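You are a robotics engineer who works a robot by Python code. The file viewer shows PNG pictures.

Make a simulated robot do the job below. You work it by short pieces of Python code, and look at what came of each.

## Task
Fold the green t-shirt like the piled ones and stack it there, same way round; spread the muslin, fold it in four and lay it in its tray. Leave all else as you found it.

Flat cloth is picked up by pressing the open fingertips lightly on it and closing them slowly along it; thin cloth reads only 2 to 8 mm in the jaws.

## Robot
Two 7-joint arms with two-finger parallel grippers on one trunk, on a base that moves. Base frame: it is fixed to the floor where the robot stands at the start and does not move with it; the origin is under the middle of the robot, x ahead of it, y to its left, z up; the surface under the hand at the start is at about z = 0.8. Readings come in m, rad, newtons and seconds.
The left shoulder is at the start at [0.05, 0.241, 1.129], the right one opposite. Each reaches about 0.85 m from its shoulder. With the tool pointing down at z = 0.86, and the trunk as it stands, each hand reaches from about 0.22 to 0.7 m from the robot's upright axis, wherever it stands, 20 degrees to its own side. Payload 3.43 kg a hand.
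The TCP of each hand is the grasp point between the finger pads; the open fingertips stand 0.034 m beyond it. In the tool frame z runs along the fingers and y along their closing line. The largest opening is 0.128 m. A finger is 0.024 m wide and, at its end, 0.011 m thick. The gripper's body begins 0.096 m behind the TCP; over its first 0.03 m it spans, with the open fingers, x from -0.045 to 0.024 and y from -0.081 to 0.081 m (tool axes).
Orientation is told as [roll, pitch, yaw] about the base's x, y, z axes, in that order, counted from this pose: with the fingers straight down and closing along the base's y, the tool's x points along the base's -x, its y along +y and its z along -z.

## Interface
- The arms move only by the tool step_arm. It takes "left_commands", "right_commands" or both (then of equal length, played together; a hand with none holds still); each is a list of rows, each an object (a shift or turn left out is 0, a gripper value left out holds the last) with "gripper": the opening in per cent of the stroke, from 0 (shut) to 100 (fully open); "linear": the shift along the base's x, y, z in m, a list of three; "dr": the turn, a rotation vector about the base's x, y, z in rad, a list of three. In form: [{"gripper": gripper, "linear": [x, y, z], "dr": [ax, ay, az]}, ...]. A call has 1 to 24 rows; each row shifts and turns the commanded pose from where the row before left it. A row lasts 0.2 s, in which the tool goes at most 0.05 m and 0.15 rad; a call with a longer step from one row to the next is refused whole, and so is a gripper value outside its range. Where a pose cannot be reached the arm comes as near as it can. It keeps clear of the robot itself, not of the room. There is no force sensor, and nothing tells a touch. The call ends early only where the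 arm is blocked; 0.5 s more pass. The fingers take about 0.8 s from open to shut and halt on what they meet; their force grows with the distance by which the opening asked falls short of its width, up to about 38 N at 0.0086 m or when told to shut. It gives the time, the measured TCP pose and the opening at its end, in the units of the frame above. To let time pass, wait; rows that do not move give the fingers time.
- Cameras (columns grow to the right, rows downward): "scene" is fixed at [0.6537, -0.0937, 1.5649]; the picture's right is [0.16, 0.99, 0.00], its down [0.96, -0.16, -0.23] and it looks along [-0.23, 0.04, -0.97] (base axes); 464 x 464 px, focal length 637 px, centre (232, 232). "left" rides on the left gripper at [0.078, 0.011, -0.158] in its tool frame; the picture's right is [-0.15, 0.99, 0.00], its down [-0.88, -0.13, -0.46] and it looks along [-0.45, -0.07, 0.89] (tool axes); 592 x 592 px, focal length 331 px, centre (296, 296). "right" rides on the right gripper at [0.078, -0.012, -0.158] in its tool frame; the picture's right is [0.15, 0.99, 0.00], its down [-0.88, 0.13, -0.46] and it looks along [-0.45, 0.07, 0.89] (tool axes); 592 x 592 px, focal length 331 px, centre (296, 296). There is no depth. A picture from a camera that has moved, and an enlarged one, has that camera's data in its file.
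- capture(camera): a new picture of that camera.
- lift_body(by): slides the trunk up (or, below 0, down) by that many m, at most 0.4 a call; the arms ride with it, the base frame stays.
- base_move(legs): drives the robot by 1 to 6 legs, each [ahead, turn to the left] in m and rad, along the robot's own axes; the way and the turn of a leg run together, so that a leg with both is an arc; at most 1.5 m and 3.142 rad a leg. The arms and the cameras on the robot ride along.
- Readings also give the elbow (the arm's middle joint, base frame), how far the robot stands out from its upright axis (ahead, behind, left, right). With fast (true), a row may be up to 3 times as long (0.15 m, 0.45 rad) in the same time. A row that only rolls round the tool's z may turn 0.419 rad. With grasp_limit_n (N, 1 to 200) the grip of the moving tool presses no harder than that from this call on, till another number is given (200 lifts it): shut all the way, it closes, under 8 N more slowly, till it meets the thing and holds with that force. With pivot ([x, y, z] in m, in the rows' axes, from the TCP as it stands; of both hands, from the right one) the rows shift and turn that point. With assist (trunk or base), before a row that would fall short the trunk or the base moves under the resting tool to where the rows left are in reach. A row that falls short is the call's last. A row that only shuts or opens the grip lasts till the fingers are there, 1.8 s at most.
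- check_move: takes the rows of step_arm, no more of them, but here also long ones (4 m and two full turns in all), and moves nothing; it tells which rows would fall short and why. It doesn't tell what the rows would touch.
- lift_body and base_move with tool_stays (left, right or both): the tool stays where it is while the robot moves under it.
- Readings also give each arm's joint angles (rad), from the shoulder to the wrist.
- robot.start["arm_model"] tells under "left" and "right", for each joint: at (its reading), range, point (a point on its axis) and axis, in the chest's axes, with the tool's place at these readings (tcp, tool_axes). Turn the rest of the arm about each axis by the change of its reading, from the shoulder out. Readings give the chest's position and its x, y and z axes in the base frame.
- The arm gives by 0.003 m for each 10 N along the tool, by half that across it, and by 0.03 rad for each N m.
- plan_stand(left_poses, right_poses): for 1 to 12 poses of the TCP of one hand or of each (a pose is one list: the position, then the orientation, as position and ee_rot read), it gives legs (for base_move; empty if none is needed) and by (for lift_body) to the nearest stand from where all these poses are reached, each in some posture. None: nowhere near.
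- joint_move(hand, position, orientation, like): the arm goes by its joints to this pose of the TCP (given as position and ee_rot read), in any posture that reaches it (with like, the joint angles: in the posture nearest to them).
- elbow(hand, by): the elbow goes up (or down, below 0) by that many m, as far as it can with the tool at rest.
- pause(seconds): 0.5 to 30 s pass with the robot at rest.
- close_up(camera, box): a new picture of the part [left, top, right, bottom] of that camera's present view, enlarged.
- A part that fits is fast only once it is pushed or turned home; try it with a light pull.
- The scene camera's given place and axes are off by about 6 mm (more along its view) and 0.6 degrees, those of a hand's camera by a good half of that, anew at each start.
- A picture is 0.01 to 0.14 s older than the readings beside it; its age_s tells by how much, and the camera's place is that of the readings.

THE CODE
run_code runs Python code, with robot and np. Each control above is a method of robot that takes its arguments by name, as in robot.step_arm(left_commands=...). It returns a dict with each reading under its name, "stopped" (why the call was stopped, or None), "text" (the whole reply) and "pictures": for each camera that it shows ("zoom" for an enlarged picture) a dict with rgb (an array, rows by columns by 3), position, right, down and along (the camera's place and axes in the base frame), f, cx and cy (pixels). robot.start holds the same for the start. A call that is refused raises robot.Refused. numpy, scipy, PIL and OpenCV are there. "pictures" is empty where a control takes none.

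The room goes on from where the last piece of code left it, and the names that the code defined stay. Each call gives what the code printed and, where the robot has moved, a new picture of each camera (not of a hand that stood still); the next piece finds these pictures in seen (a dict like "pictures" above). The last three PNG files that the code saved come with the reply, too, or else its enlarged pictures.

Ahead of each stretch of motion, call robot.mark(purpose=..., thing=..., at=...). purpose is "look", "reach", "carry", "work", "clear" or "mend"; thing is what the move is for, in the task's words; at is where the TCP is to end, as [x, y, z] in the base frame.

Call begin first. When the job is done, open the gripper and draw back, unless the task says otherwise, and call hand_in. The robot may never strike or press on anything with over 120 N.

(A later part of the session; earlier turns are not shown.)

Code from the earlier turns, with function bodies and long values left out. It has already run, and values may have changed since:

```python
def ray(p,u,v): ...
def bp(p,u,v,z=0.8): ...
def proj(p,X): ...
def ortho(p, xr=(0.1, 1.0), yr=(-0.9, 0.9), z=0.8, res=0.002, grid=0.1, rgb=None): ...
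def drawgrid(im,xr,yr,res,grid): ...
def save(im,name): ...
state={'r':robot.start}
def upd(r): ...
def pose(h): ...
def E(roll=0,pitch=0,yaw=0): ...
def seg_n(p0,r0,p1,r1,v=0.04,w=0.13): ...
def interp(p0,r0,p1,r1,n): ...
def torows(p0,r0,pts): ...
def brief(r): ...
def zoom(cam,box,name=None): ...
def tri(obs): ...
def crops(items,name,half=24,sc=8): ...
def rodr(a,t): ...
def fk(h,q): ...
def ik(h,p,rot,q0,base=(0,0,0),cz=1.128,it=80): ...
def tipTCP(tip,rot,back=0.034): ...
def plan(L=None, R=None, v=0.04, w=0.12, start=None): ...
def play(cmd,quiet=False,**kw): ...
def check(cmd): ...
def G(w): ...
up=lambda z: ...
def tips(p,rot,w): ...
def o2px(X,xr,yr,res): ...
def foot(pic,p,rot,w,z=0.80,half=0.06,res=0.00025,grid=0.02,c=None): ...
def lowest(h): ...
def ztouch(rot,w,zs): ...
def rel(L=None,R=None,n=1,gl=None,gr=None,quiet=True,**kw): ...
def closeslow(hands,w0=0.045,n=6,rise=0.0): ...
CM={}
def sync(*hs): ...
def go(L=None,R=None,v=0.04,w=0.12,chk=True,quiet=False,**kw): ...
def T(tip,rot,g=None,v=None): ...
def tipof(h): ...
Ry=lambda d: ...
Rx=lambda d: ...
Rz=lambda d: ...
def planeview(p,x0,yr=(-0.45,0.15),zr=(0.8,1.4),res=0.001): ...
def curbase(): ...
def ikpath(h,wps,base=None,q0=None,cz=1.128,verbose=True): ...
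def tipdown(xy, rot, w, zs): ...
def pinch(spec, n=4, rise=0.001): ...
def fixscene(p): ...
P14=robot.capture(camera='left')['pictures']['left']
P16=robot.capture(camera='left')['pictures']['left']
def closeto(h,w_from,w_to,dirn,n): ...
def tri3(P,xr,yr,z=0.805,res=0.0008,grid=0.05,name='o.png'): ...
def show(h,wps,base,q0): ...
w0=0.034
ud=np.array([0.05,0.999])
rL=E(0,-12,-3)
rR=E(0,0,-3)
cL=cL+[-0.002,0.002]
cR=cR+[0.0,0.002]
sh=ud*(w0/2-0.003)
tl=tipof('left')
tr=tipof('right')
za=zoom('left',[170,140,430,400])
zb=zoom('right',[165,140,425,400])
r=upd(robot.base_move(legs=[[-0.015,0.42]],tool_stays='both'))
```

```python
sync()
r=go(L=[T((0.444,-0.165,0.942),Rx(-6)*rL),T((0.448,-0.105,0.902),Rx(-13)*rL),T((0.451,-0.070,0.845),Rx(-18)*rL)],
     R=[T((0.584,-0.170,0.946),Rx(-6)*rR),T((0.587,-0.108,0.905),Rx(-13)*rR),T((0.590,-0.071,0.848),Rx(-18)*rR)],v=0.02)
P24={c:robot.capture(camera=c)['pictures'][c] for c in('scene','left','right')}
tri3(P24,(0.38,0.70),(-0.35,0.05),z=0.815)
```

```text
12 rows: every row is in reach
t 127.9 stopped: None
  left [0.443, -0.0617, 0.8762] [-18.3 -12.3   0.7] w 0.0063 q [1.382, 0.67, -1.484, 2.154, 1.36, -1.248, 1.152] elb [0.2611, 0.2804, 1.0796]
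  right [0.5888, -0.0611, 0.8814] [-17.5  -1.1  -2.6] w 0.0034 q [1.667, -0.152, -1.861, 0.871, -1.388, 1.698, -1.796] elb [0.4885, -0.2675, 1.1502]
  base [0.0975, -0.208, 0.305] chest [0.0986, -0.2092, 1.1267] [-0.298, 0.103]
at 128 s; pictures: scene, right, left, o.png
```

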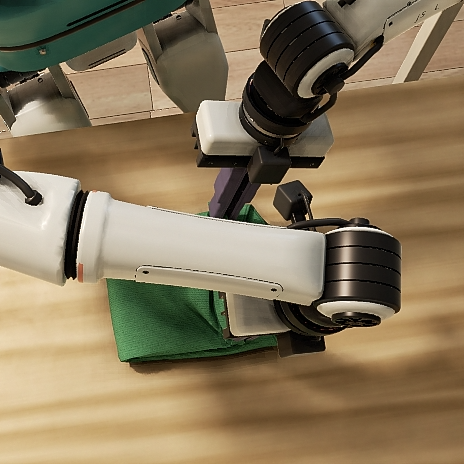

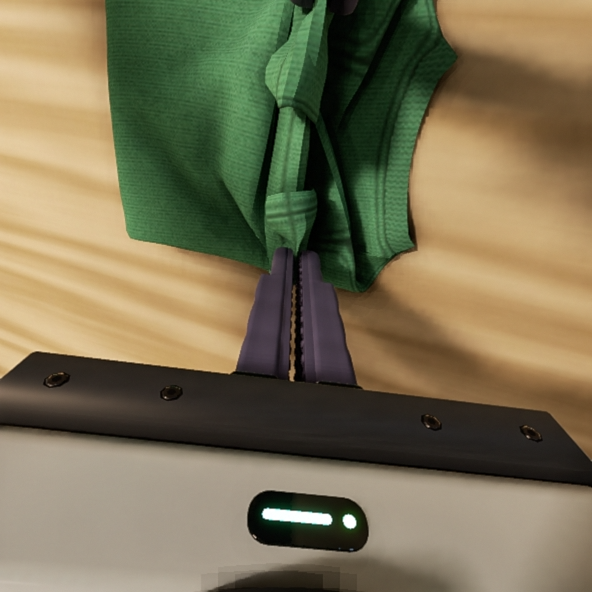

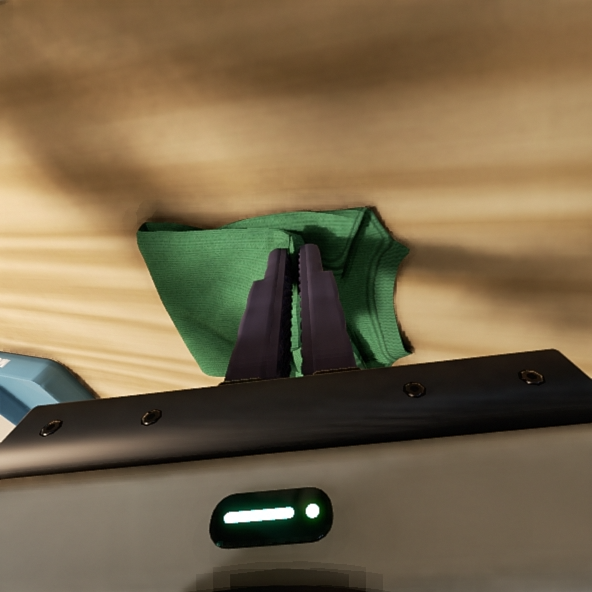

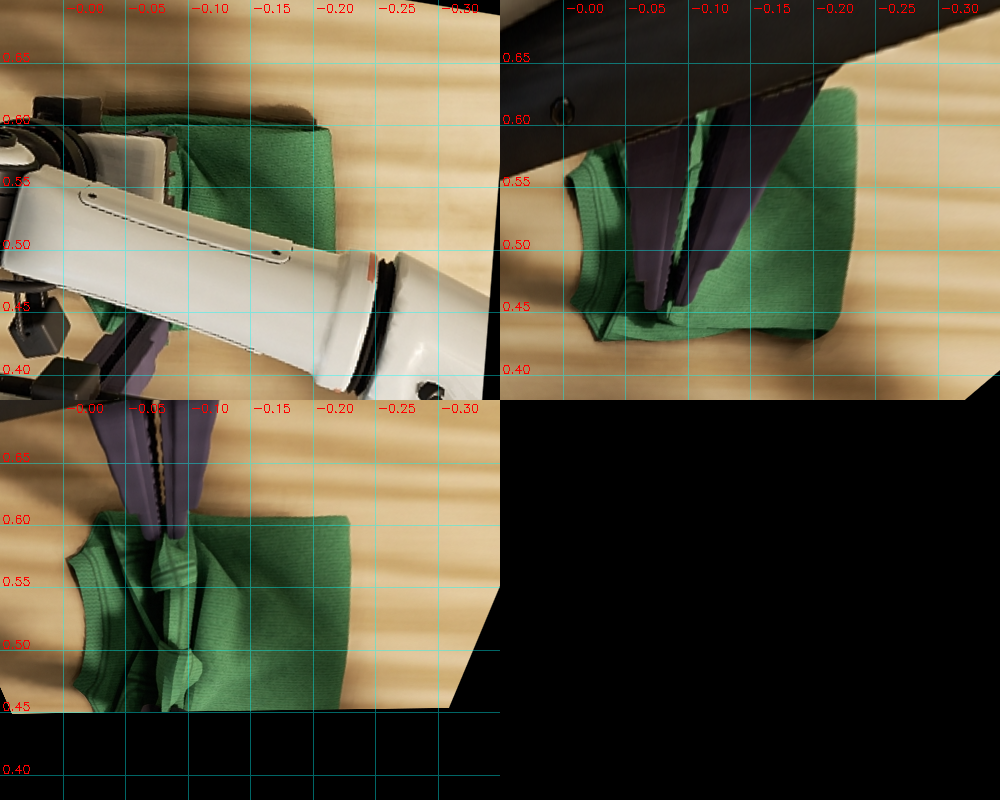

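```python
rl6=Rx(-20)*rL; rr6=Rx(-20)*rR
r=go(L=[T((0.452,-0.072,0.820),rl6)],R=[T((0.590,-0.072,0.822),rr6)],v=0.012,chk=False,quiet=True)
r=go(L=[T((0.452,-0.069,0.821),rl6,G(0.014)),T((0.452,-0.064,0.823),Rx(-17)*rL,G(0.024)),T((0.453,-0.02,0.819),Rx(-5)*rL,G(0.024)),T((0.454,-0.003,0.826),rL,G(0.024))],
     R=[T((0.590,-0.069,0.823),rr6,G(0.014)),T((0.590,-0.064,0.825),Rx(-17)*rR,G(0.024)),T((0.591,-0.02,0.822),Rx(-5)*rR,G(0.024)),T((0.592,-0.003,0.829),rR,G(0.024))],v=0.012)
if r: r=go(L=[T((0.454,-0.02,0.87),rL,G(0.04))],R=[T((0.592,-0.02,0.872),rR,G(0.04))],v=0.022,chk=False)
P25={c:robot.capture(camera=c)['pictures'][c] for c in('scene','left','right')}
za=zoom('left',[120,130,400,410]); zb=zoom('right',[90,0,430,340]); save(np.hstack([za['rgb'],zb['rgb']]),'z.png')
```

```text
8 rows: every row is in reach
t 130.9 stopped: None
  left [0.4487, -0.0022, 0.8594] [ -0.1 -12.2  -3. ] w 0.0244 q [1.463, 0.63, -1.581, 2.14, 1.262, -1.468, 1.162] elb [0.2693, 0.2738, 1.093]
  right [0.5929, -0.002, 0.8664] [ 0.   0.  -2.9] w 0.0241 q [1.639, -0.093, -1.799, 0.935, -1.375, 1.422, -1.778] elb [0.4952, -0.2813, 1.1428]
  base [0.0975, -0.208, 0.305] chest [0.0989, -0.2082, 1.1252] [-0.298, 0.103]
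t 132.0 stopped: None
  left [0.4483, -0.0191, 0.9043] [ -0.1 -12.2  -3. ] w 0.0403 q [1.534, 0.574, -1.504, 2.136, 1.374, -1.548, 1.199] elb [0.2853, 0.26, 1.118]
  right [0.5926, -0.0197, 0.9057] [ 0.1  0.  -2.9] w 0.04 q [1.712, -0.017, -1.765, 1.038, -1.349, 1.475, -1.751] elb [0.5062, -0.3063, 1.1639]
  base [0.0975, -0.208, 0.305] chest [0.0989, -0.208, 1.1251] [-0.298, 0.103]
at 132 s; pictures: scene, right, left, z.png
```

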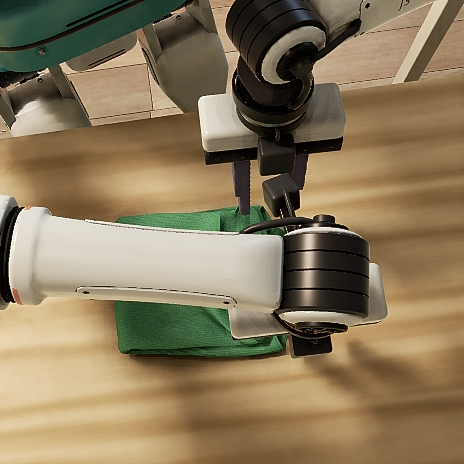

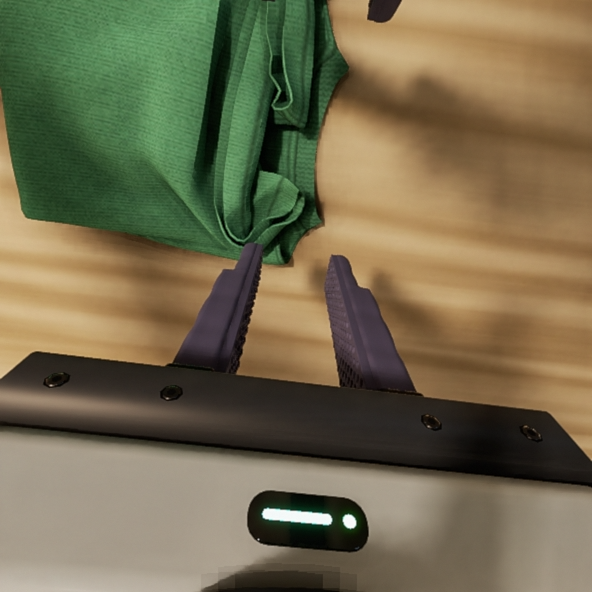

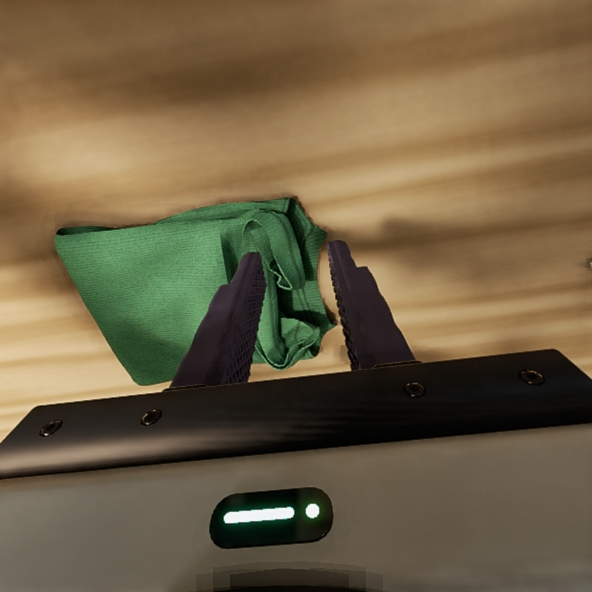

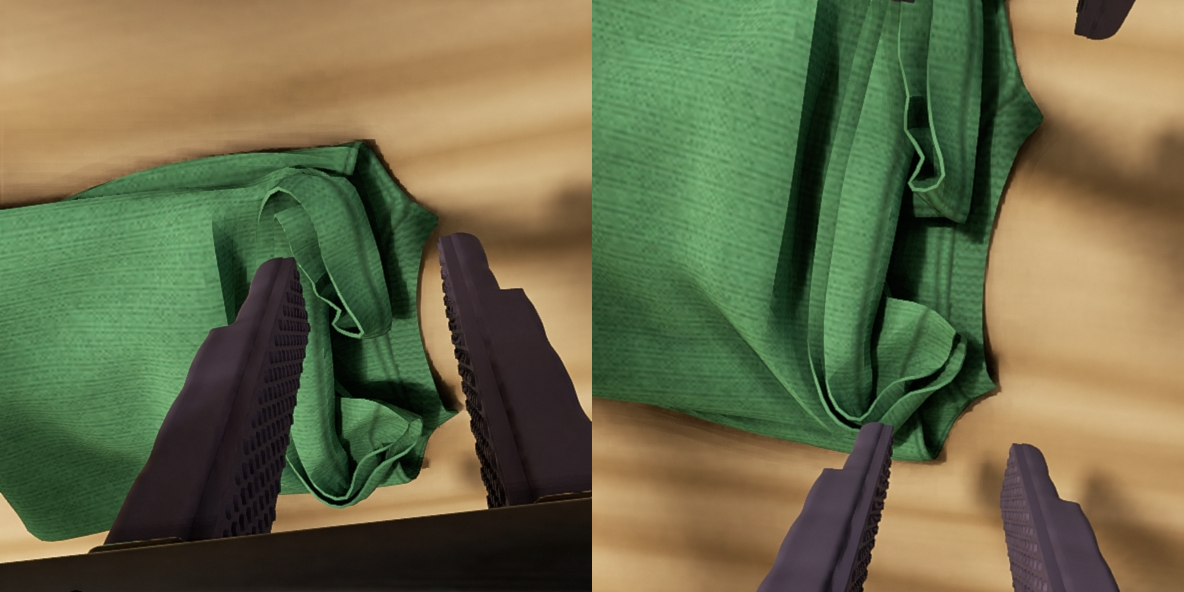

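```python
print('near flap tip',tri([(za,362,335),(zb,322,190)]))
print('far flap tip',tri([(za,421,421),(zb,373,340)]))
print('far hem corner',tri([(za,335,506),(zb,268,428)]))
print('collarN',tri([(za,437,217),(zb,451,119)]),'collarF',tri([(za,458,411),(zb,408,388)]))
print('shF',tri([(za,416,480),(zb,348,461)]))
print('foldF',tri([(P25['left'],138,385),(P25['right'],22,217)]))
print(bp(za,374,140,0.81),bp(za,285,168,0.825),bp(P25['left'],55,235,0.815))
xr=(0.40,0.66); yr=(-0.26,0.04)
save(np.hstack([ortho(P25[c],xr,yr,0.82,0.0005,0.02) for c in('left','right')]),'o.png')
```

```text
near flap tip (array([ 0.5058, -0.0364,  0.8244]), [[-11.8, 1.5], [12.8, 3.0]])
far flap tip (array([ 0.5556, -0.0166,  0.8272]), [[-1.5, 0.0], [1.6, 0.4]])
far hem corner (array([ 0.5924, -0.0596,  0.8368]), [[6.2, -0.5], [-7.0, -1.8]])
collarN (array([0.4758, 0.0051, 0.797 ]), [[-0.1, -0.0], [0.0, 0.0]]) collarF (array([0.5799, 0.0015, 0.8006]), [[1.6, 0.1], [-1.7, -0.5]])
shF (array([ 0.6145, -0.0241,  0.81  ]), [[3.7, 0.1], [-3.9, -1.1]])
foldF (array([ 0.5876, -0.2096,  0.8342]), [[-1.0, 0.5], [1.8, 0.1]])
[ 0.43457028 -0.01246941  0.81      ] [ 0.4317779 -0.0423282  0.825    ] [ 0.42483772 -0.19702472  0.815     ]
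at 132 s; pictures: o.png
```

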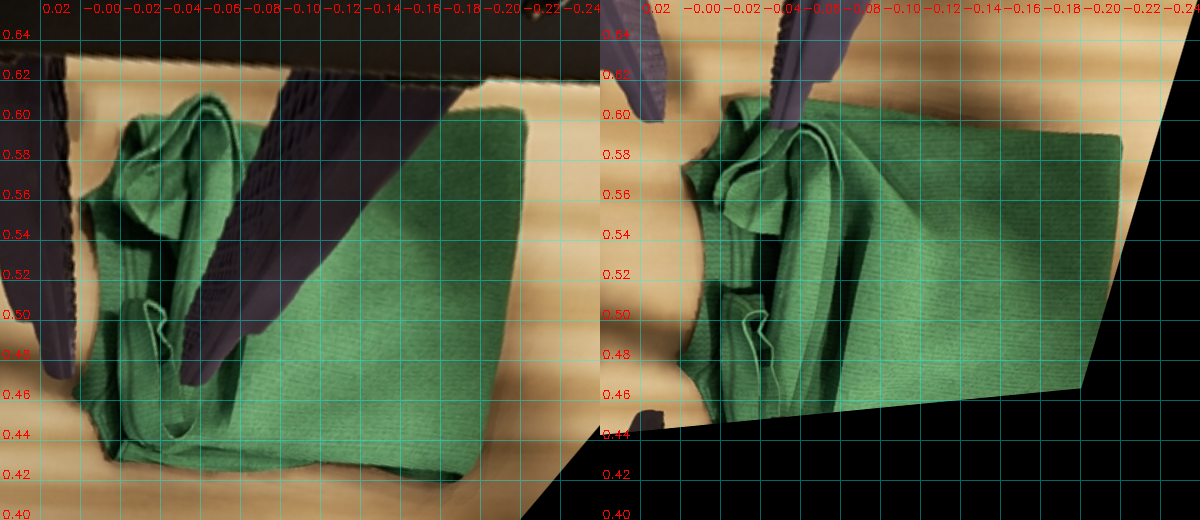

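```python
robot.mark(purpose='mend',thing='the green t-shirt (turn the curled hem flat)',at=[0.45,0.03,0.855])
sync()
wo=0.07; hw=wo/2
def wall(x,y,z,rot): return (tipdown([x,y+hw],rot,wo,z),rot,G(wo))
r=go(L=[wall(0.455,-0.060,0.845,rL),wall(0.455,-0.060,0.822,rL)],R=[wall(0.582,-0.080,0.85,rR),wall(0.582,-0.080,0.826,rR)],v=0.014)
r=go(L=[wall(0.455,-0.042,0.822,rL),wall(0.455,-0.026,0.829,rL)],R=[wall(0.582,-0.062,0.826,rR),wall(0.582,-0.044,0.834,rR)],v=0.008,chk=False)
za=zoom('left',[120,130,400,410]); zb=zoom('right',[120,0,460,340]); save(np.hstack([za['rgb'],zb['rgb']]),'z.png')
```

```text
5 rows: every row is in reach
t 133.4 stopped: None
  left [0.448, -0.0246, 0.8569] [  0.1 -11.7  -3. ] w 0.0703 q [1.457, 0.553, -1.592, 2.119, 1.255, -1.482, 1.22] elb [0.2899, 0.2571, 1.0952]
  right [0.5806, -0.0448, 0.8594] [ 0.   0.  -2.9] w 0.0704 q [1.656, 0.079, -1.81, 1.215, -1.407, 1.384, -1.674] elb [0.517, -0.333, 1.1493]
  base [0.0975, -0.208, 0.305] chest [0.0992, -0.2096, 1.1282] [-0.298, 0.103]
t 135.1 stopped: None
  left [0.4462, 0.009, 0.865] [  0.1 -11.7  -3. ] w 0.0703 q [1.468, 0.663, -1.571, 2.142, 1.283, -1.471, 1.129] elb [0.2655, 0.2815, 1.1004]
  right [0.5795, -0.0093, 0.8717] [ 0.   0.  -2.9] w 0.0704 q [1.653, -0.051, -1.787, 1.038, -1.388, 1.424, -1.717] elb [0.5012, -0.2952, 1.1509]
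  base [0.0975, -0.208, 0.305] chest [0.0991, -0.2097, 1.1282] [-0.298, 0.103]
at 135 s; pictures: scene, right, left, z.png
```

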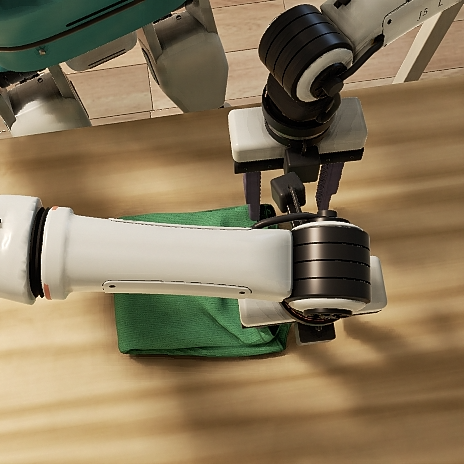

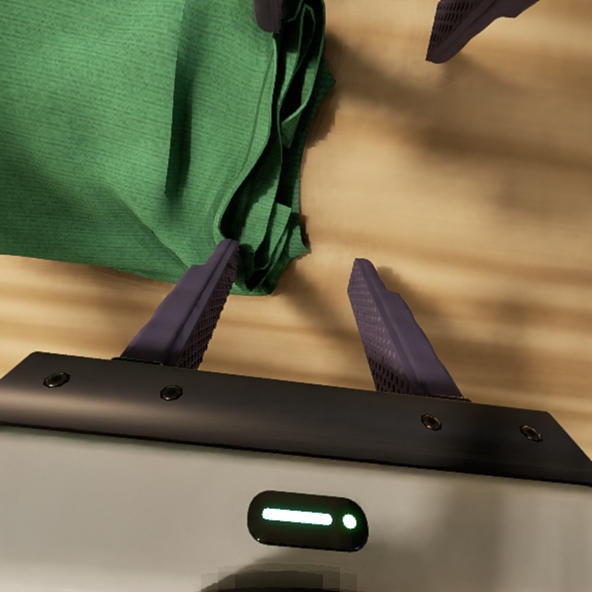

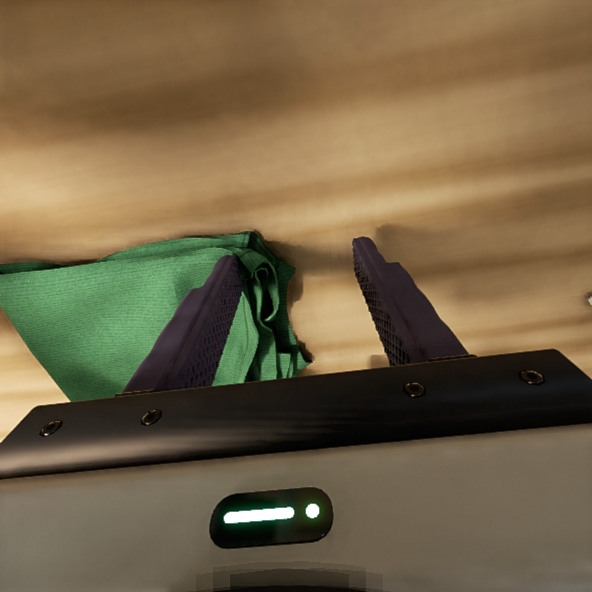

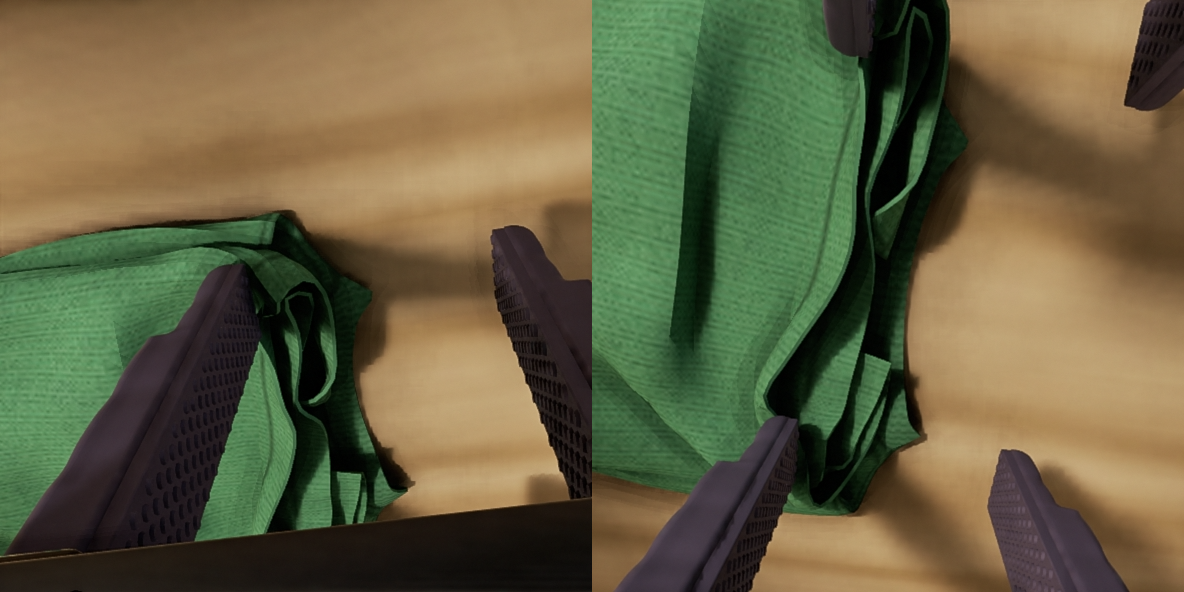

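```python
r=go(L=[wall(0.455,-0.016,0.825,rL),wall(0.455,-0.013,0.812,rL)],R=[wall(0.584,-0.024,0.827,rR),wall(0.584,-0.019,0.811,rR)],v=0.008,chk=False,quiet=True)
print(lowest('left'),lowest('right'))
r=go(L=[wall(0.455,-0.013,0.8075,rL)],R=[wall(0.584,-0.019,0.8055,rR)],v=0.008,chk=False,quiet=True)
print(lowest('left'),lowest('right'))
r=go(L=[wall(0.455,-0.013,0.85,rL),T((0.42,0.13,0.95),E(0,-10,-3),G(0.07),0.04)],R=[wall(0.584,-0.019,0.85,rR),T((0.55,-0.22,0.93),E(0,-3,-3),G(0.07),0.04)],v=0.022)
za=zoom('scene',[100,180,310,390],'z.png')
```

```text
0.8105691206074795 0.8124
0.8086239535946099 0.8067298351161502
10 rows: every row is in reach
t 140.0 stopped: None
  left [0.4147, 0.1318, 0.983] [ -0.1 -10.1  -3.2] w 0.0703 q [1.67, 1.04, -1.367, 2.142, 1.653, -1.656, 0.745] elb [0.1591, 0.3337, 1.1477]
  right [0.5481, -0.217, 0.9602] [ 0.1 -2.9 -3.3] w 0.0704 q [1.904, 0.658, -1.745, 1.913, -1.365, 1.513, -1.552] elb [0.5042, -0.5176, 1.2063]
  base [0.0975, -0.208, 0.305] chest [0.0992, -0.2095, 1.1287] [-0.298, 0.103]
at 140 s; pictures: scene, right, left, z.png
```

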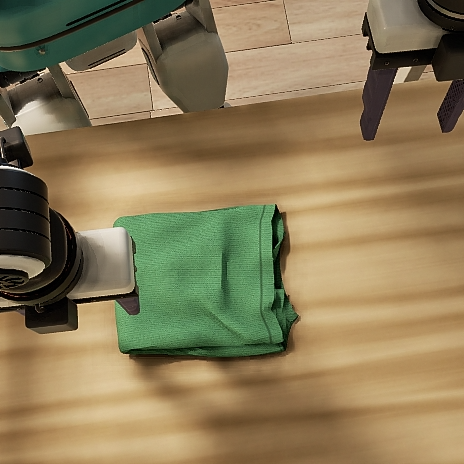

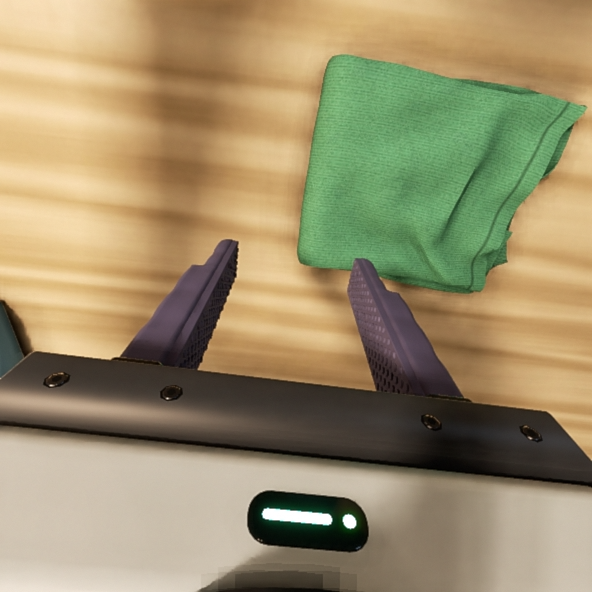

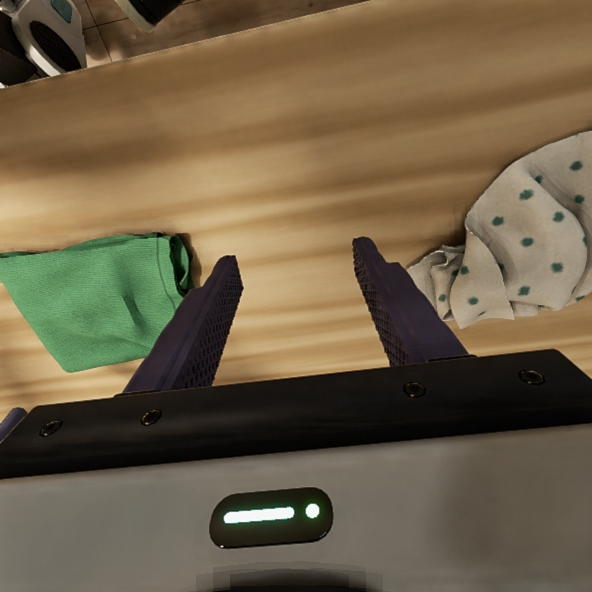

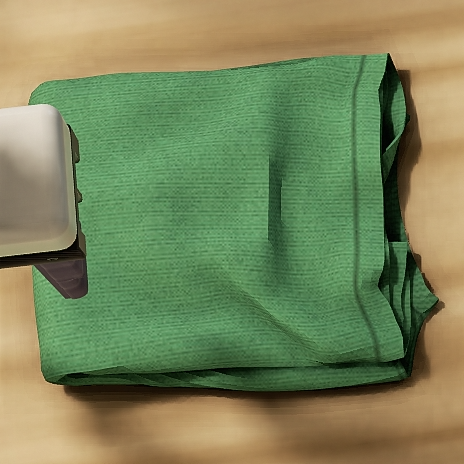

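```python
P26=dict(seen); S=fixscene(P26['scene'])
print('foldN',tri([(S,114,219),(P26['right'],331,56)]),'foldF',tri([(S,120,351),(P26['right'],299,262),(P26['left'],68,372)]))
print('hemN',tri([(S,276,204),(P26['right'],587,107)]),'hemF',tri([(S,283,342),(P26['right'],484,289)]),'colF',tri([(S,299,317),(P26['right'],507,263)]))
qL=np.array(state['r']['left_joint angles']); qR=np.array(state['r']['right_joint angles'])
for b in[(-0.07,-0.26,0.305),(-0.12,-0.27,0.2),(-0.12,-0.25,0.0)]:
  for y0 in(-0.08,0.0):
    print(b,y0)
    Rh=Ry(-84)*Rz(-90)
    wps=[T((0.33,y0+0.12,0.95),Ry(-20)*Rz(-30)),T((0.30,y0+0.14,0.88),Ry(-50)*Rz(-60)),T((0.27,y0+0.14,0.82),Rh),T((0.292,y0,0.81),Rh)]
    o=ikpath('left',wps,base=b,q0=qL,verbose=False)
    for q,e,W in o[-2:]: print('   L e%.3f'%e,np.round(q,2),'elb',np.round(W[3],2),'wr',np.round(W[5],2))
    print('   R',show('right',[T((0.51,-0.155,0.81),E(0,0,-93)),T((0.375,y0,0.81),E(0,0,0)),T((0.375,y0,0.81),E(0,-15,0))],b,qR))
Rh=Ry(-84)*Rz(-90); p=tipTCP((0.292,-0.04,0.81),Rh)
print(robot.plan_stand(left_poses=[list(p)+list(Rh.as_euler('xyz'))],right_poses=[[0.375,-0.04,0.845,0,0,0]])['text'])
```

```text
foldN (array([ 0.4272, -0.202 ,  0.8083]), [[-0.9, 1.4], [2.1, -2.4]]) foldF (array([ 0.5887, -0.2099,  0.8301]), [[-0.6, 1.7], [2.2, -0.3], [-1.5, -0.5]])
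hemN (array([ 0.4427, -0.0028,  0.8189]), [[-0.1, 0.9], [1.4, -1.4]]) hemF (array([ 0.6058, -0.0235,  0.8203]), [[0.2, -0.4], [-0.5, 0.3]]) colF (array([5.807e-01, 7.000e-04, 8.045e-01]), [[-0.6, 1.1], [1.4, -0.9]])
(-0.07, -0.26, 0.305) -0.08
   L e0.000 [ 0.69  1.21 -1.91  2.23 -1.28 -1.16  0.58] elb [-0.11  0.28  1.03] wr [0.   0.06 0.85]
   L e0.000 [ 0.58  0.72 -1.87  2.17 -1.11 -1.4   0.2 ] elb [-0.03  0.21  0.92] wr [ 0.02 -0.08  0.84]
   R e0.000 q2 0.14 q4 0.94 q6 1.36 q7 -0.44 | e0.000 q2 0.03 q4 1.28 q6 1.36 q7 -1.61 | e0.000 q2 -0.01 q4 1.50 q6 1.29 q7 -1.31
(-0.07, -0.26, 0.305) 0.0
   L e0.000 [ 0.82  1.38 -1.97  2.12 -1.4  -1.02  0.87] elb [-0.14  0.29  1.07] wr [0.   0.14 0.85]
   L e0.000 [ 0.72  0.97 -1.95  2.2  -1.15 -1.29  0.41] elb [-0.05  0.25  0.98] wr [ 0.02 -0.    0.84]
   R e0.000 q2 0.14 q4 0.94 q6 1.36 q7 -0.44 | e0.000 q2 -0.28 q4 0.80 q6 1.41 q7 -1.77 | e0.000 q2 -0.27 q4 1.09 q6 1.31 q7 -1.45
(-0.12, -0.27, 0.2) -0.08
   L e0.000 [ 0.75  1.23 -1.91  2.19 -1.19 -1.18  0.62] elb [-0.1   0.27  1.04] wr [0.   0.06 0.85]
   L e0.000 [ 0.68  0.76 -1.86  2.14 -1.02 -1.44  0.27] elb [-0.02  0.2   0.94] wr [ 0.02 -0.08  0.84]
   R e0.030 q2 -0.24 q4 0.28 q6 1.41 q7 -0.81 | e0.000 q2 -0.23 q4 0.79 q6 1.39 q7 -1.94 | e0.000 q2 -0.19 q4 1.15 q6 1.23 q7 -1.59
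(-0.12, -0.27, 0.2) 0.0
   L e0.000 [ 0.91  1.4  -2.02  2.07 -1.32 -1.04  0.91] elb [-0.13  0.28  1.08] wr [0.   0.14 0.85]
   L e0.000 [ 0.82  0.99 -1.99  2.16 -1.06 -1.33  0.49] elb [-0.04  0.25  1.  ] wr [ 0.02 -0.    0.84]
   R e0.030 q2 -0.24 q4 0.28 q6 1.41 q7 -0.81 | e0.031 q2 -0.40 q4 0.56 q6 1.43 q7 -1.98 | e0.012 q2 -0.40 q4 0.75 q6 1.43 q7 -1.76
(-0.12, -0.25, 0.0) -0.08
   L e0.000 [ 0.82  1.28 -2.2   2.26 -1.22 -1.51  0.66] elb [-0.    0.28  1.05] wr [0.   0.06 0.85]
   L e0.000 [ 0.75  0.77 -2.05  2.2  -1.   -1.77  0.34] elb [0.08 0.19 0.95] wr [ 0.02 -0.08  0.84]
   R e0.045 q2 -0.40 q4 0.24 q6 1.38 q7 -0.88 | e0.014 q2 -0.40 q4 0.68 q6 1.48 q7 -2.06 | e0.000 q2 -0.36 q4 0.96 q6 1.40 q7 -1.78
(-0.12, -0.25, 0.0) 0.0
   L e0.000 [ 1.21  1.49 -2.56  2.15 -1.33 -1.35  0.93] elb [-0.04  0.3   1.1 ] wr [0.   0.14 0.85]
   L e0.000 [ 1.04  0.93 -2.43  2.23 -0.99 -1.77  0.62] elb [0.09 0.23 1.02] wr [0.02 0.   0.84]
   R e0.045 q2 -0.40 q4 0.24 q6 1.38 q7 -0.88 | e0.070 q2 -0.40 q4 0.75 q6 1.42 q7 -1.95 | e0.055 q2 -0.40 q4 0.90 q6 1.43 q7 -1.78
legs: [[0.0, 0.785], [-0.1061, 0.0], [0.0, -0.524]]
by: 0.0
at 140 s; pictures: scene
```

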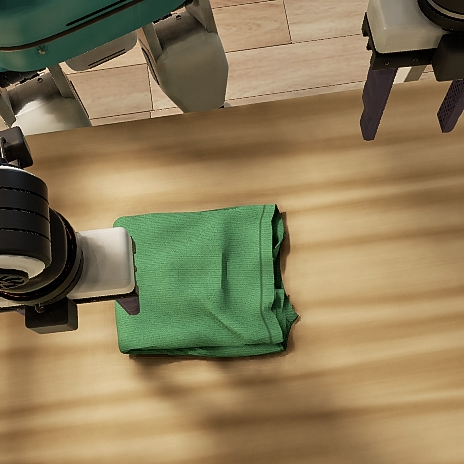

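```python
robot.mark(purpose='reach',thing='the folded green t-shirt (slide it to the table edge)',at=[0.511,-0.180,0.842])
r=upd(robot.base_move(legs=[[-0.17,0.0]])); brief(r); sync()
uax=np.array([0.096,0.995]); cP=np.array([0.508,-0.206])+uax*0.026; rP=E(0,0,-95.5); wP=0.11
r=go(R=[(tipdown(cP+[-0.02,-0.02],E(0,0,-70),wP,0.885),E(0,0,-70),G(wP)),(tipdown(cP,rP,wP,0.85),rP)],v=0.035,w=0.15)
P27=robot.capture(camera='right')['pictures']['right']
save(foot(P27,tipdown(cP,rP,wP,0.81),rP,wP,z=0.82,half=0.12,res=0.0004),'f.png')
```

```text
t 141.7 stopped: None
  left [0.2582, 0.0821, 0.9836] [  0.  -10.1  -3.2] w 0.0703 q [1.669, 1.04, -1.368, 2.142, 1.651, -1.658, 0.745] elb [0.0035, 0.2831, 1.1488]
  right [0.392, -0.2662, 0.9601] [-0.2 -3.  -3.2] w 0.0704 q [1.904, 0.654, -1.747, 1.911, -1.365, 1.515, -1.55] elb [0.3506, -0.5661, 1.2086]
  base [-0.0574, -0.2572, 0.31] chest [-0.0585, -0.2576, 1.1262] [-0.299, 0.102]
11 rows: every row is in reach
t 144.9 stopped: None
  left [0.2579, 0.0819, 0.9833] [  0.  -10.   -3.2] w 0.0703 q [1.67, 1.038, -1.367, 2.14, 1.653, -1.66, 0.745] elb [0.0019, 0.2841, 1.1465]
  right [0.511, -0.1821, 0.8832] [  0.    0.1 -95.3] w 0.1104 q [1.719, 0.267, -1.868, 1.14, -1.33, 1.4, -0.339] elb [0.3694, -0.4443, 1.1694]
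  base [-0.0588, -0.2603, 0.304] chest [-0.0596, -0.2578, 1.1262] [-0.299, 0.102]
at 145 s; pictures: scene, right, left, f.png
```

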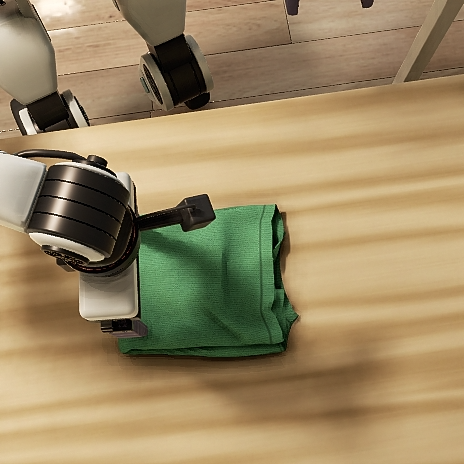

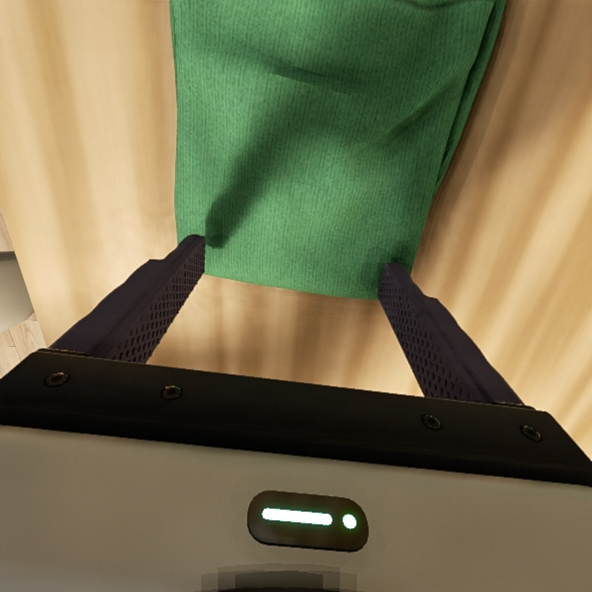

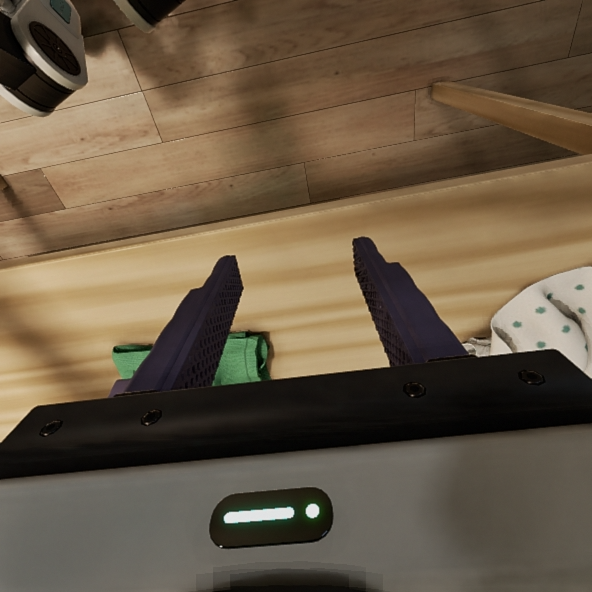

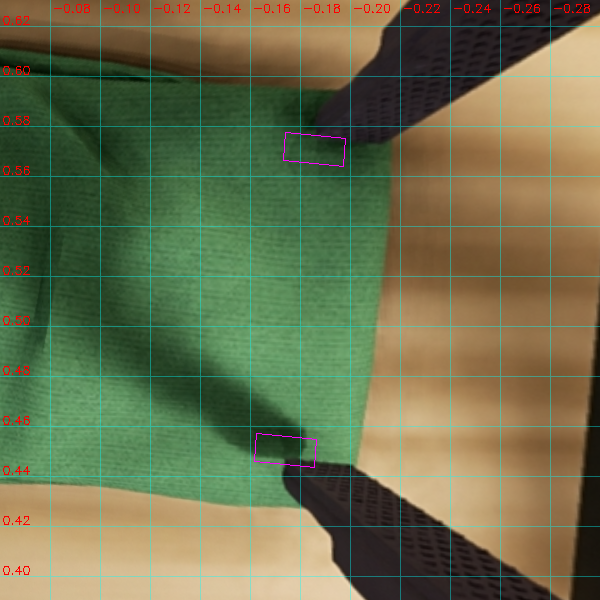

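```python
cP=cP+[0.002,-0.004]
r=go(R=[(tipdown(cP,rP,wP,0.815),rP),(tipdown(cP,rP,wP,0.807),rP,None,0.004)],v=0.015,chk=False,quiet=True); print(lowest('right'))
def slidepose(cen,ang,z):   # ang: turn of the packet from its start
    u=Rz(ang).apply([uax[0],uax[1],0])[:2]; rot=Rz(ang)*rP
    return (tipdown(np.array(cen)-u*0.08,rot,wP,z),rot)
c0=cP+uax*0.08
robot.mark(purpose='carry',thing='the folded green t-shirt (slide its collar end over the table edge)',at=[0.405,-0.04,0.842])
r=go(R=[slidepose(c0+[-0.012,0.008],16,0.807),slidepose(c0+[-0.025,0.018],32,0.807)],v=0.012,w=0.07); print(lowest('right'))
```

```text
0.8111742430874319
8 rows: every row is in reach
t 148.7 stopped: None
  left [0.2577, 0.0816, 0.9829] [  0.  -10.1  -3.2] w 0.0703 q [1.67, 1.038, -1.367, 2.14, 1.653, -1.658, 0.745] elb [0.0019, 0.2841, 1.1465]
  right [0.5307, -0.1576, 0.844] [  0.2  -0.2 -63.4] w 0.11 q [1.606, 0.143, -1.845, 0.908, -1.382, 1.381, -0.986] elb [0.3644, -0.4054, 1.1302]
  base [-0.0588, -0.2603, 0.304] chest [-0.0601, -0.2579, 1.1262] [-0.299, 0.102]
0.8097004269442939
at 149 s; pictures: scene, right
```

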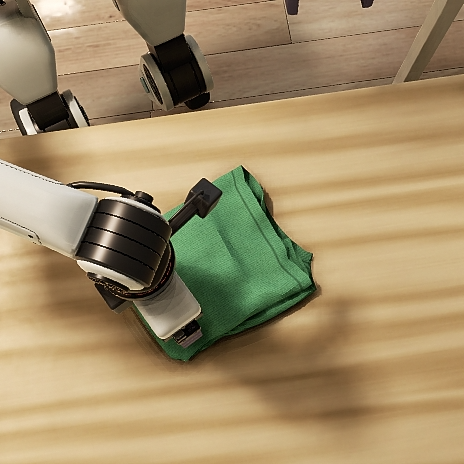

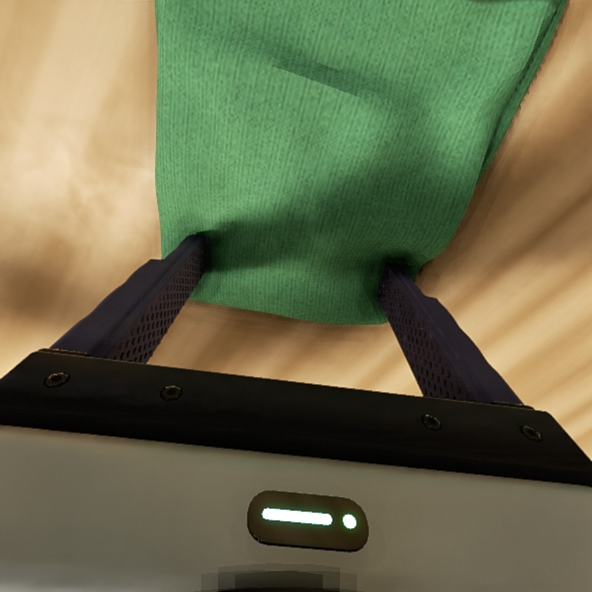

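```python
brief(state['r']); print(CM['right'][0],CM['right'][1].as_euler('xyz',degrees=True),c0)
r=go(R=[slidepose(c0+[-0.045,0.035],55,0.8075),slidepose(c0+[-0.068,0.05],78,0.8075),slidepose(c0+[-0.095,0.058],95.5,0.8075)],v=0.016,w=0.09); print(lowest('right'))
```

```text
t 148.7 stopped: None
  left [0.2577, 0.0816, 0.9829] [  0.  -10.1  -3.2] w 0.0703 q [1.67, 1.038, -1.367, 2.14, 1.653, -1.658, 0.745] elb [0.0019, 0.2841, 1.1465]
  right [0.5307, -0.1576, 0.844] [  0.2  -0.2 -63.4] w 0.11 q [1.606, 0.143, -1.845, 0.908, -1.382, 1.381, -0.986] elb [0.3644, -0.4054, 1.1302]
  base [-0.0588, -0.2603, 0.304] chest [-0.0601, -0.2579, 1.1262] [-0.299, 0.102]
[ 0.53084456 -0.15810441  0.841     ] [  0.    0.  -63.5] [ 0.520176 -0.10453 ]
14 rows: right hand would fall short: row 11, 12, 13 (row 11: the arm would meet the robot's body; short by 0.006 m and 0.052 rad; no clear posture reaches the last pose from here; it does with the base 0.1 m ahead and 0.0 to the left; it does with the tool turned by [0.192, -0.192, 0.0] rad about the base axes; with assist the robot looks for a place from which the rows are in reach)
0.8097004269442939
at 149 s; pictures: scene
```

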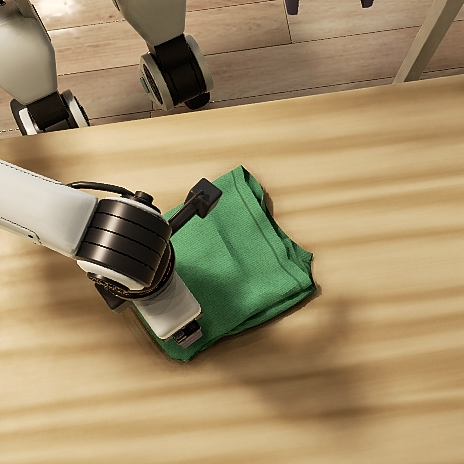

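```python
sync('left')
for y0 in(-0.06,-0.02,0.02):
    print('y0',y0)
    check(plan(R=[slidepose((0.46,-0.085),55,0.8075),slidepose((0.425,-0.078),78,0.8075),slidepose((0.395,-0.07),95.5,0.8075),slidepose((0.325,y0),95.5,0.8075)],v=0.016,w=0.09,start=CM))
    for pit in(-84,-72):
        Rh=Ry(pit)*Rz(-90)
        check(plan(L=[T((0.28,y0+0.16,0.92),Ry(-35)*Rz(-45)),T((0.27,y0+0.15,0.84),Ry(-65)*Rz(-80)),T((0.28,y0+0.12,0.81),Rh),T((0.288,y0,0.81),Rh)],start=CM,w=0.14))
```

```text
y0 -0.06
19 rows: every row is in reach
20 rows: left hand would fall short: row 8, 9, 10, 11, 12, 13, 14, 15, 16, 17, 18, 19, 20 (row 8: joint 4 at its end (1 is at the shoulder); short by 0.008 m and 0.07 rad; no clear posture reaches the last pose from here; it does with the base -0.1 m ahead and 0.0 to the left; it does with the tool turned by [-0.017, -0.192, -0.192] rad about the base axes; with assist the robot looks for a place from which the rows are in reach)
19 rows: left hand would fall short: row 8, 9, 10, 11, 12, 13, 14, 15, 16, 17, 18, 19 (row 8: joint 4 at its end (1 is at the shoulder); short by 0.008 m and 0.07 rad; the last pose is in reach with the trunk moved by 0.05 m; with assist the robot looks for a place from which the rows are in reach)
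y0 -0.02
20 rows: every row is in reach
20 rows: left hand would fall short: row 10, 11, 12, 13, 14, 15, 17, 18, 19, 20 (row 10: joint 4 at its end (1 is at the shoulder); short by 0.016 m and 0.14 rad; another posture of the arm reaches the last pose; with assist the robot looks for a place from which the rows are in reach)
19 rows: left hand would fall short: row 10, 11, 12, 13, 14, 15, 16, 17, 18, 19 (row 10: joint 4 at its end (1 is at the shoulder); short by 0.016 m and 0.14 rad; another posture of the arm reaches the last pose; with assist the robot looks for a place from which the rows are in reach)
y0 0.02
22 rows: right hand would fall short: row 20, 21, 22 (row 20: the arm would meet the robot's body; short by 0.004 m and 0.0 rad; no clear posture reaches the last pose from here; it does with the base 0.1 m ahead and 0.0 to the left; it does with the tool turned by [0.262, 0.0, 0.0] rad about the base axes; with assist the robot looks for a place from which the rows are in reach)
20 rows: every row is in reach
19 rows: every row is in reach
at 149 s; pictures: scene
```

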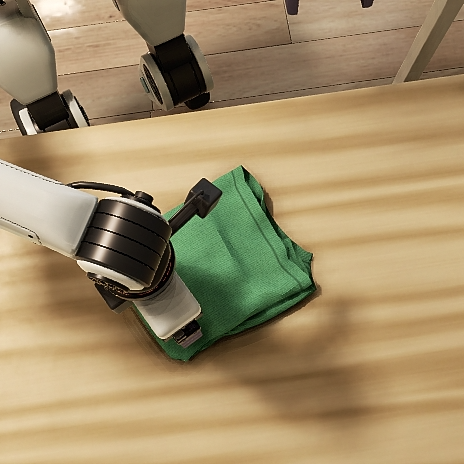

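```python
y0=0.0
Rh=Ry(-82)*Rz(-90)
WR=[slidepose((0.46,-0.085),55,0.8075)+(None,0.016),slidepose((0.425,-0.076),78,0.8075)+(None,0.016),slidepose((0.395,-0.055),95.5,0.8075)+(None,0.016)]
WL=[T((0.28,0.18,0.92),Ry(-35)*Rz(-45),G(0.09),0.04),T((0.265,0.18,0.84),Ry(-65)*Rz(-80),G(0.10),0.04),T((0.26,0.17,0.81),Rh,G(0.10),0.04)]
ok=check(plan(L=WL+[T((0.286,y0,0.81),Rh)],R=WR+[slidepose((0.325,y0),95.5,0.8075)],start=CM,w=0.13))
if ok: r=go(L=WL,R=WR,w=0.11,chk=False); print(lowest('right'))
```

```text
23 rows: every row is in reach
t 153.3 stopped: None
  left [0.224, 0.1688, 0.8167] [ 82.1  -0.1 -89.6] w 0.1002 q [1.14, 1.447, -2.332, 2.089, -1.464, -1.021, 0.993] elb [-0.137, 0.2898, 1.0914]
  right [0.4766, -0.056, 0.8436] [ 0.  -0.3 -0.1] w 0.11 q [1.555, -0.164, -1.784, 0.661, -1.415, 1.428, -2.016] elb [0.3266, -0.3155, 1.1184]
  base [-0.0588, -0.2603, 0.304] chest [-0.0591, -0.2601, 1.1276] [-0.299, 0.102]
0.8095404252491143
at 153 s; pictures: scene, right, left
```

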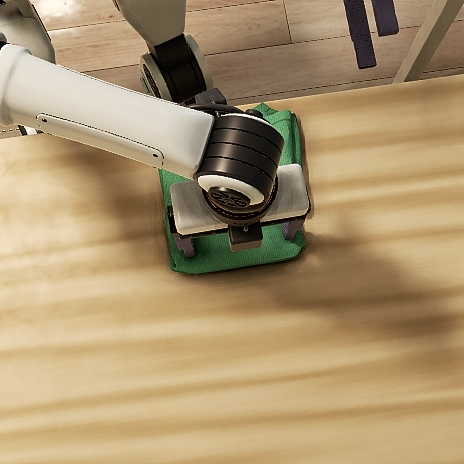

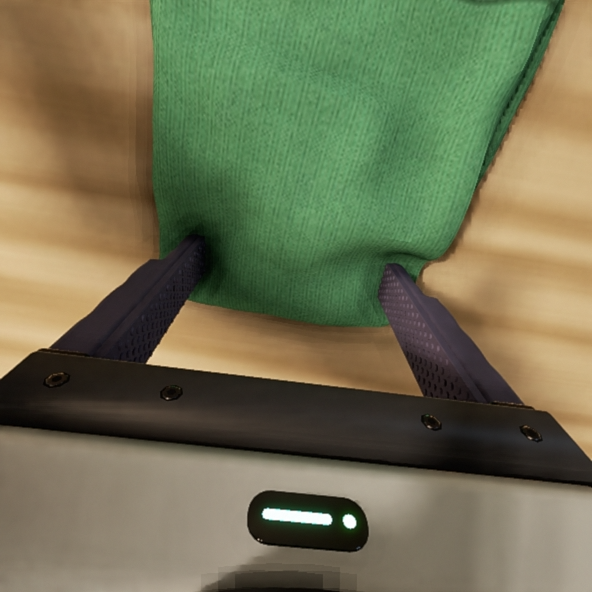

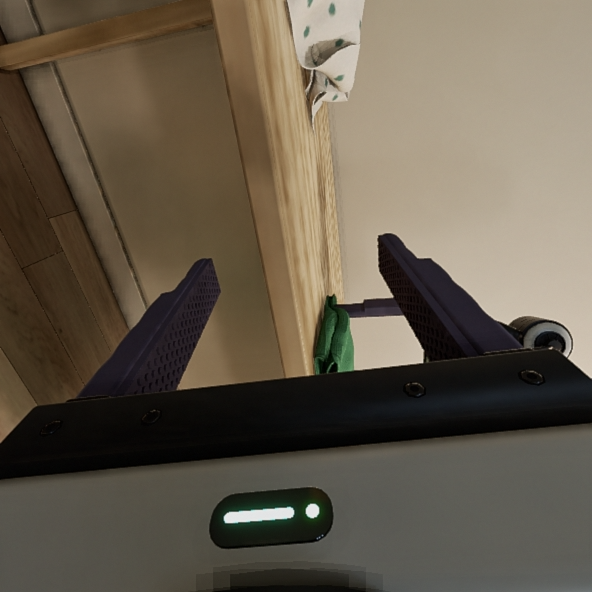

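```python
P28=dict(seen); S=fixscene(P28['scene'])
print('edge scene',bp(S,330,94,0.8),bp(S,100,125,0.8))
print('edge P16',bp(P16['left'],198,100,0.8),bp(P16['left'],185,300,0.8))
print('edge P14',bp(P14['left'],100,59,0.8),bp(P14['left'],500,65,0.8))
print('packet',[np.round(bp(S,u,v,z),3) for u,v,z in((262,102,0.805),(298,116,0.82),(170,270,0.815),(303,255,0.815),(158,170,0.815),(304,165,0.815))])
za=zoom('left',[270,270,390,390],'z1.png')
zb=zoom('scene',[140,85,330,285],'z2.png')
```

```text
edge scene [0.30115612 0.09552938 0.8       ] [ 0.2960671  -0.20493165  0.8       ]
Traceback (most recent call last):
  File "code77", line 4, in <module>
    print('edge P16',bp(P16['left'],198,100,0.8),bp(P16['left'],185,300,0.8))
                        ~~~^^^^^^^^
KeyError: 'left'
at 153 s; pictures: none, as the robot has not moved
```

```python
print('edge P16',bp(P16,198,100,0.8),bp(P16,185,300,0.8))
print('edge P14',bp(P14,100,59,0.8),bp(P14,500,65,0.8))
print('packet',[np.round(bp(S,u,v,z),3) for u,v,z in((262,102,0.805),(298,116,0.82),(170,270,0.815),(303,255,0.815),(158,170,0.815),(304,165,0.815))])
za=zoom('left',[270,270,390,390],'z1.png')
zb=zoom('scene',[140,85,330,285],'z2.png')
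```

```text
edge P16 [ 0.29744657 -0.04870951  0.8       ] [ 0.2970154  -0.17892812  0.8       ]
edge P14 [ 0.28974578 -0.22371771  0.8       ] [ 0.29373849 -0.00145831  0.8       ]
packet [array([0.3  , 0.006, 0.805]), array([0.333, 0.045, 0.82 ]), array([ 0.501, -0.141,  0.815]), array([0.508, 0.019, 0.815]), array([ 0.374, -0.138,  0.815]), array([0.397, 0.041, 0.815])]
at 154 s; pictures: z1.png, z2.png
```

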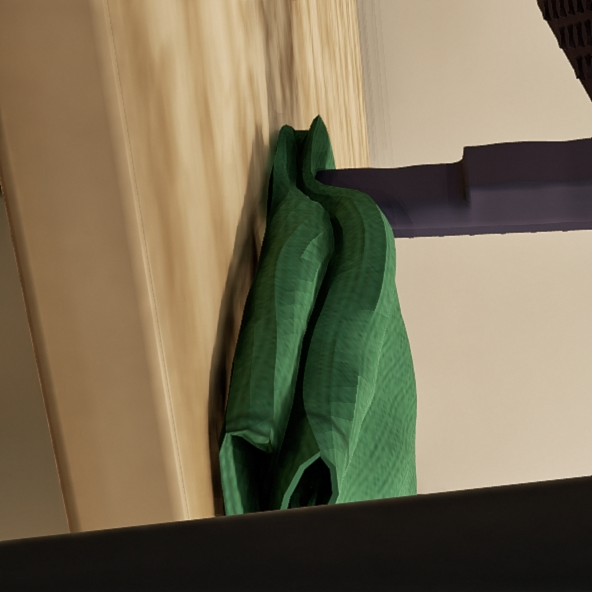

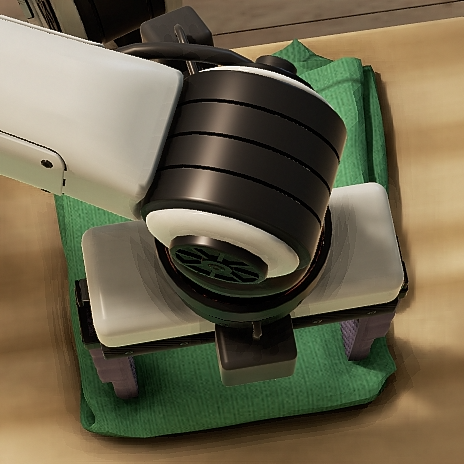

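```python
ok=check(plan(L=[T((0.283,0.0,0.812),Rh,G(0.115)),T((0.283,0.0,0.812),Rh)],R=[slidepose((0.385,-0.03),95.5,0.8075),slidepose((0.314,-0.009),95.5,0.8075)],start=CM,v=0.03))
if ok:
    r=go(L=[T((0.283,0.0,0.812),Rh,G(0.115),0.03),T((0.283,0.0,0.812),Rh)],R=[slidepose((0.385,-0.03),95.5,0.8075),slidepose((0.314,-0.009),95.5,0.8075)+(None,0.012)],v=0.03,chk=False); print(lowest('right'))
    za=zoom('left',[150,130,450,430],'z1.png')
```

```text
9 rows: every row is in reach
t 156.7 stopped: None
  left [0.2491, -0.0011, 0.8188] [ 82.   -0.1 -89.6] w 0.1156 q [0.771, 0.984, -2.056, 2.276, -1.131, -1.353, 0.384] elb [-0.0398, 0.2618, 0.9882]
  right [0.3959, -0.0097, 0.8452] [ 0.1 -0.2  0. ] w 0.11 q [1.576, -0.236, -1.784, 0.845, -1.426, 1.412, -1.77] elb [0.3184, -0.2965, 1.1249]
  base [-0.0588, -0.2603, 0.304] chest [-0.0588, -0.2598, 1.1262] [-0.299, 0.102]
0.8110203412710684
at 157 s; pictures: scene, right, left, z1.png
```

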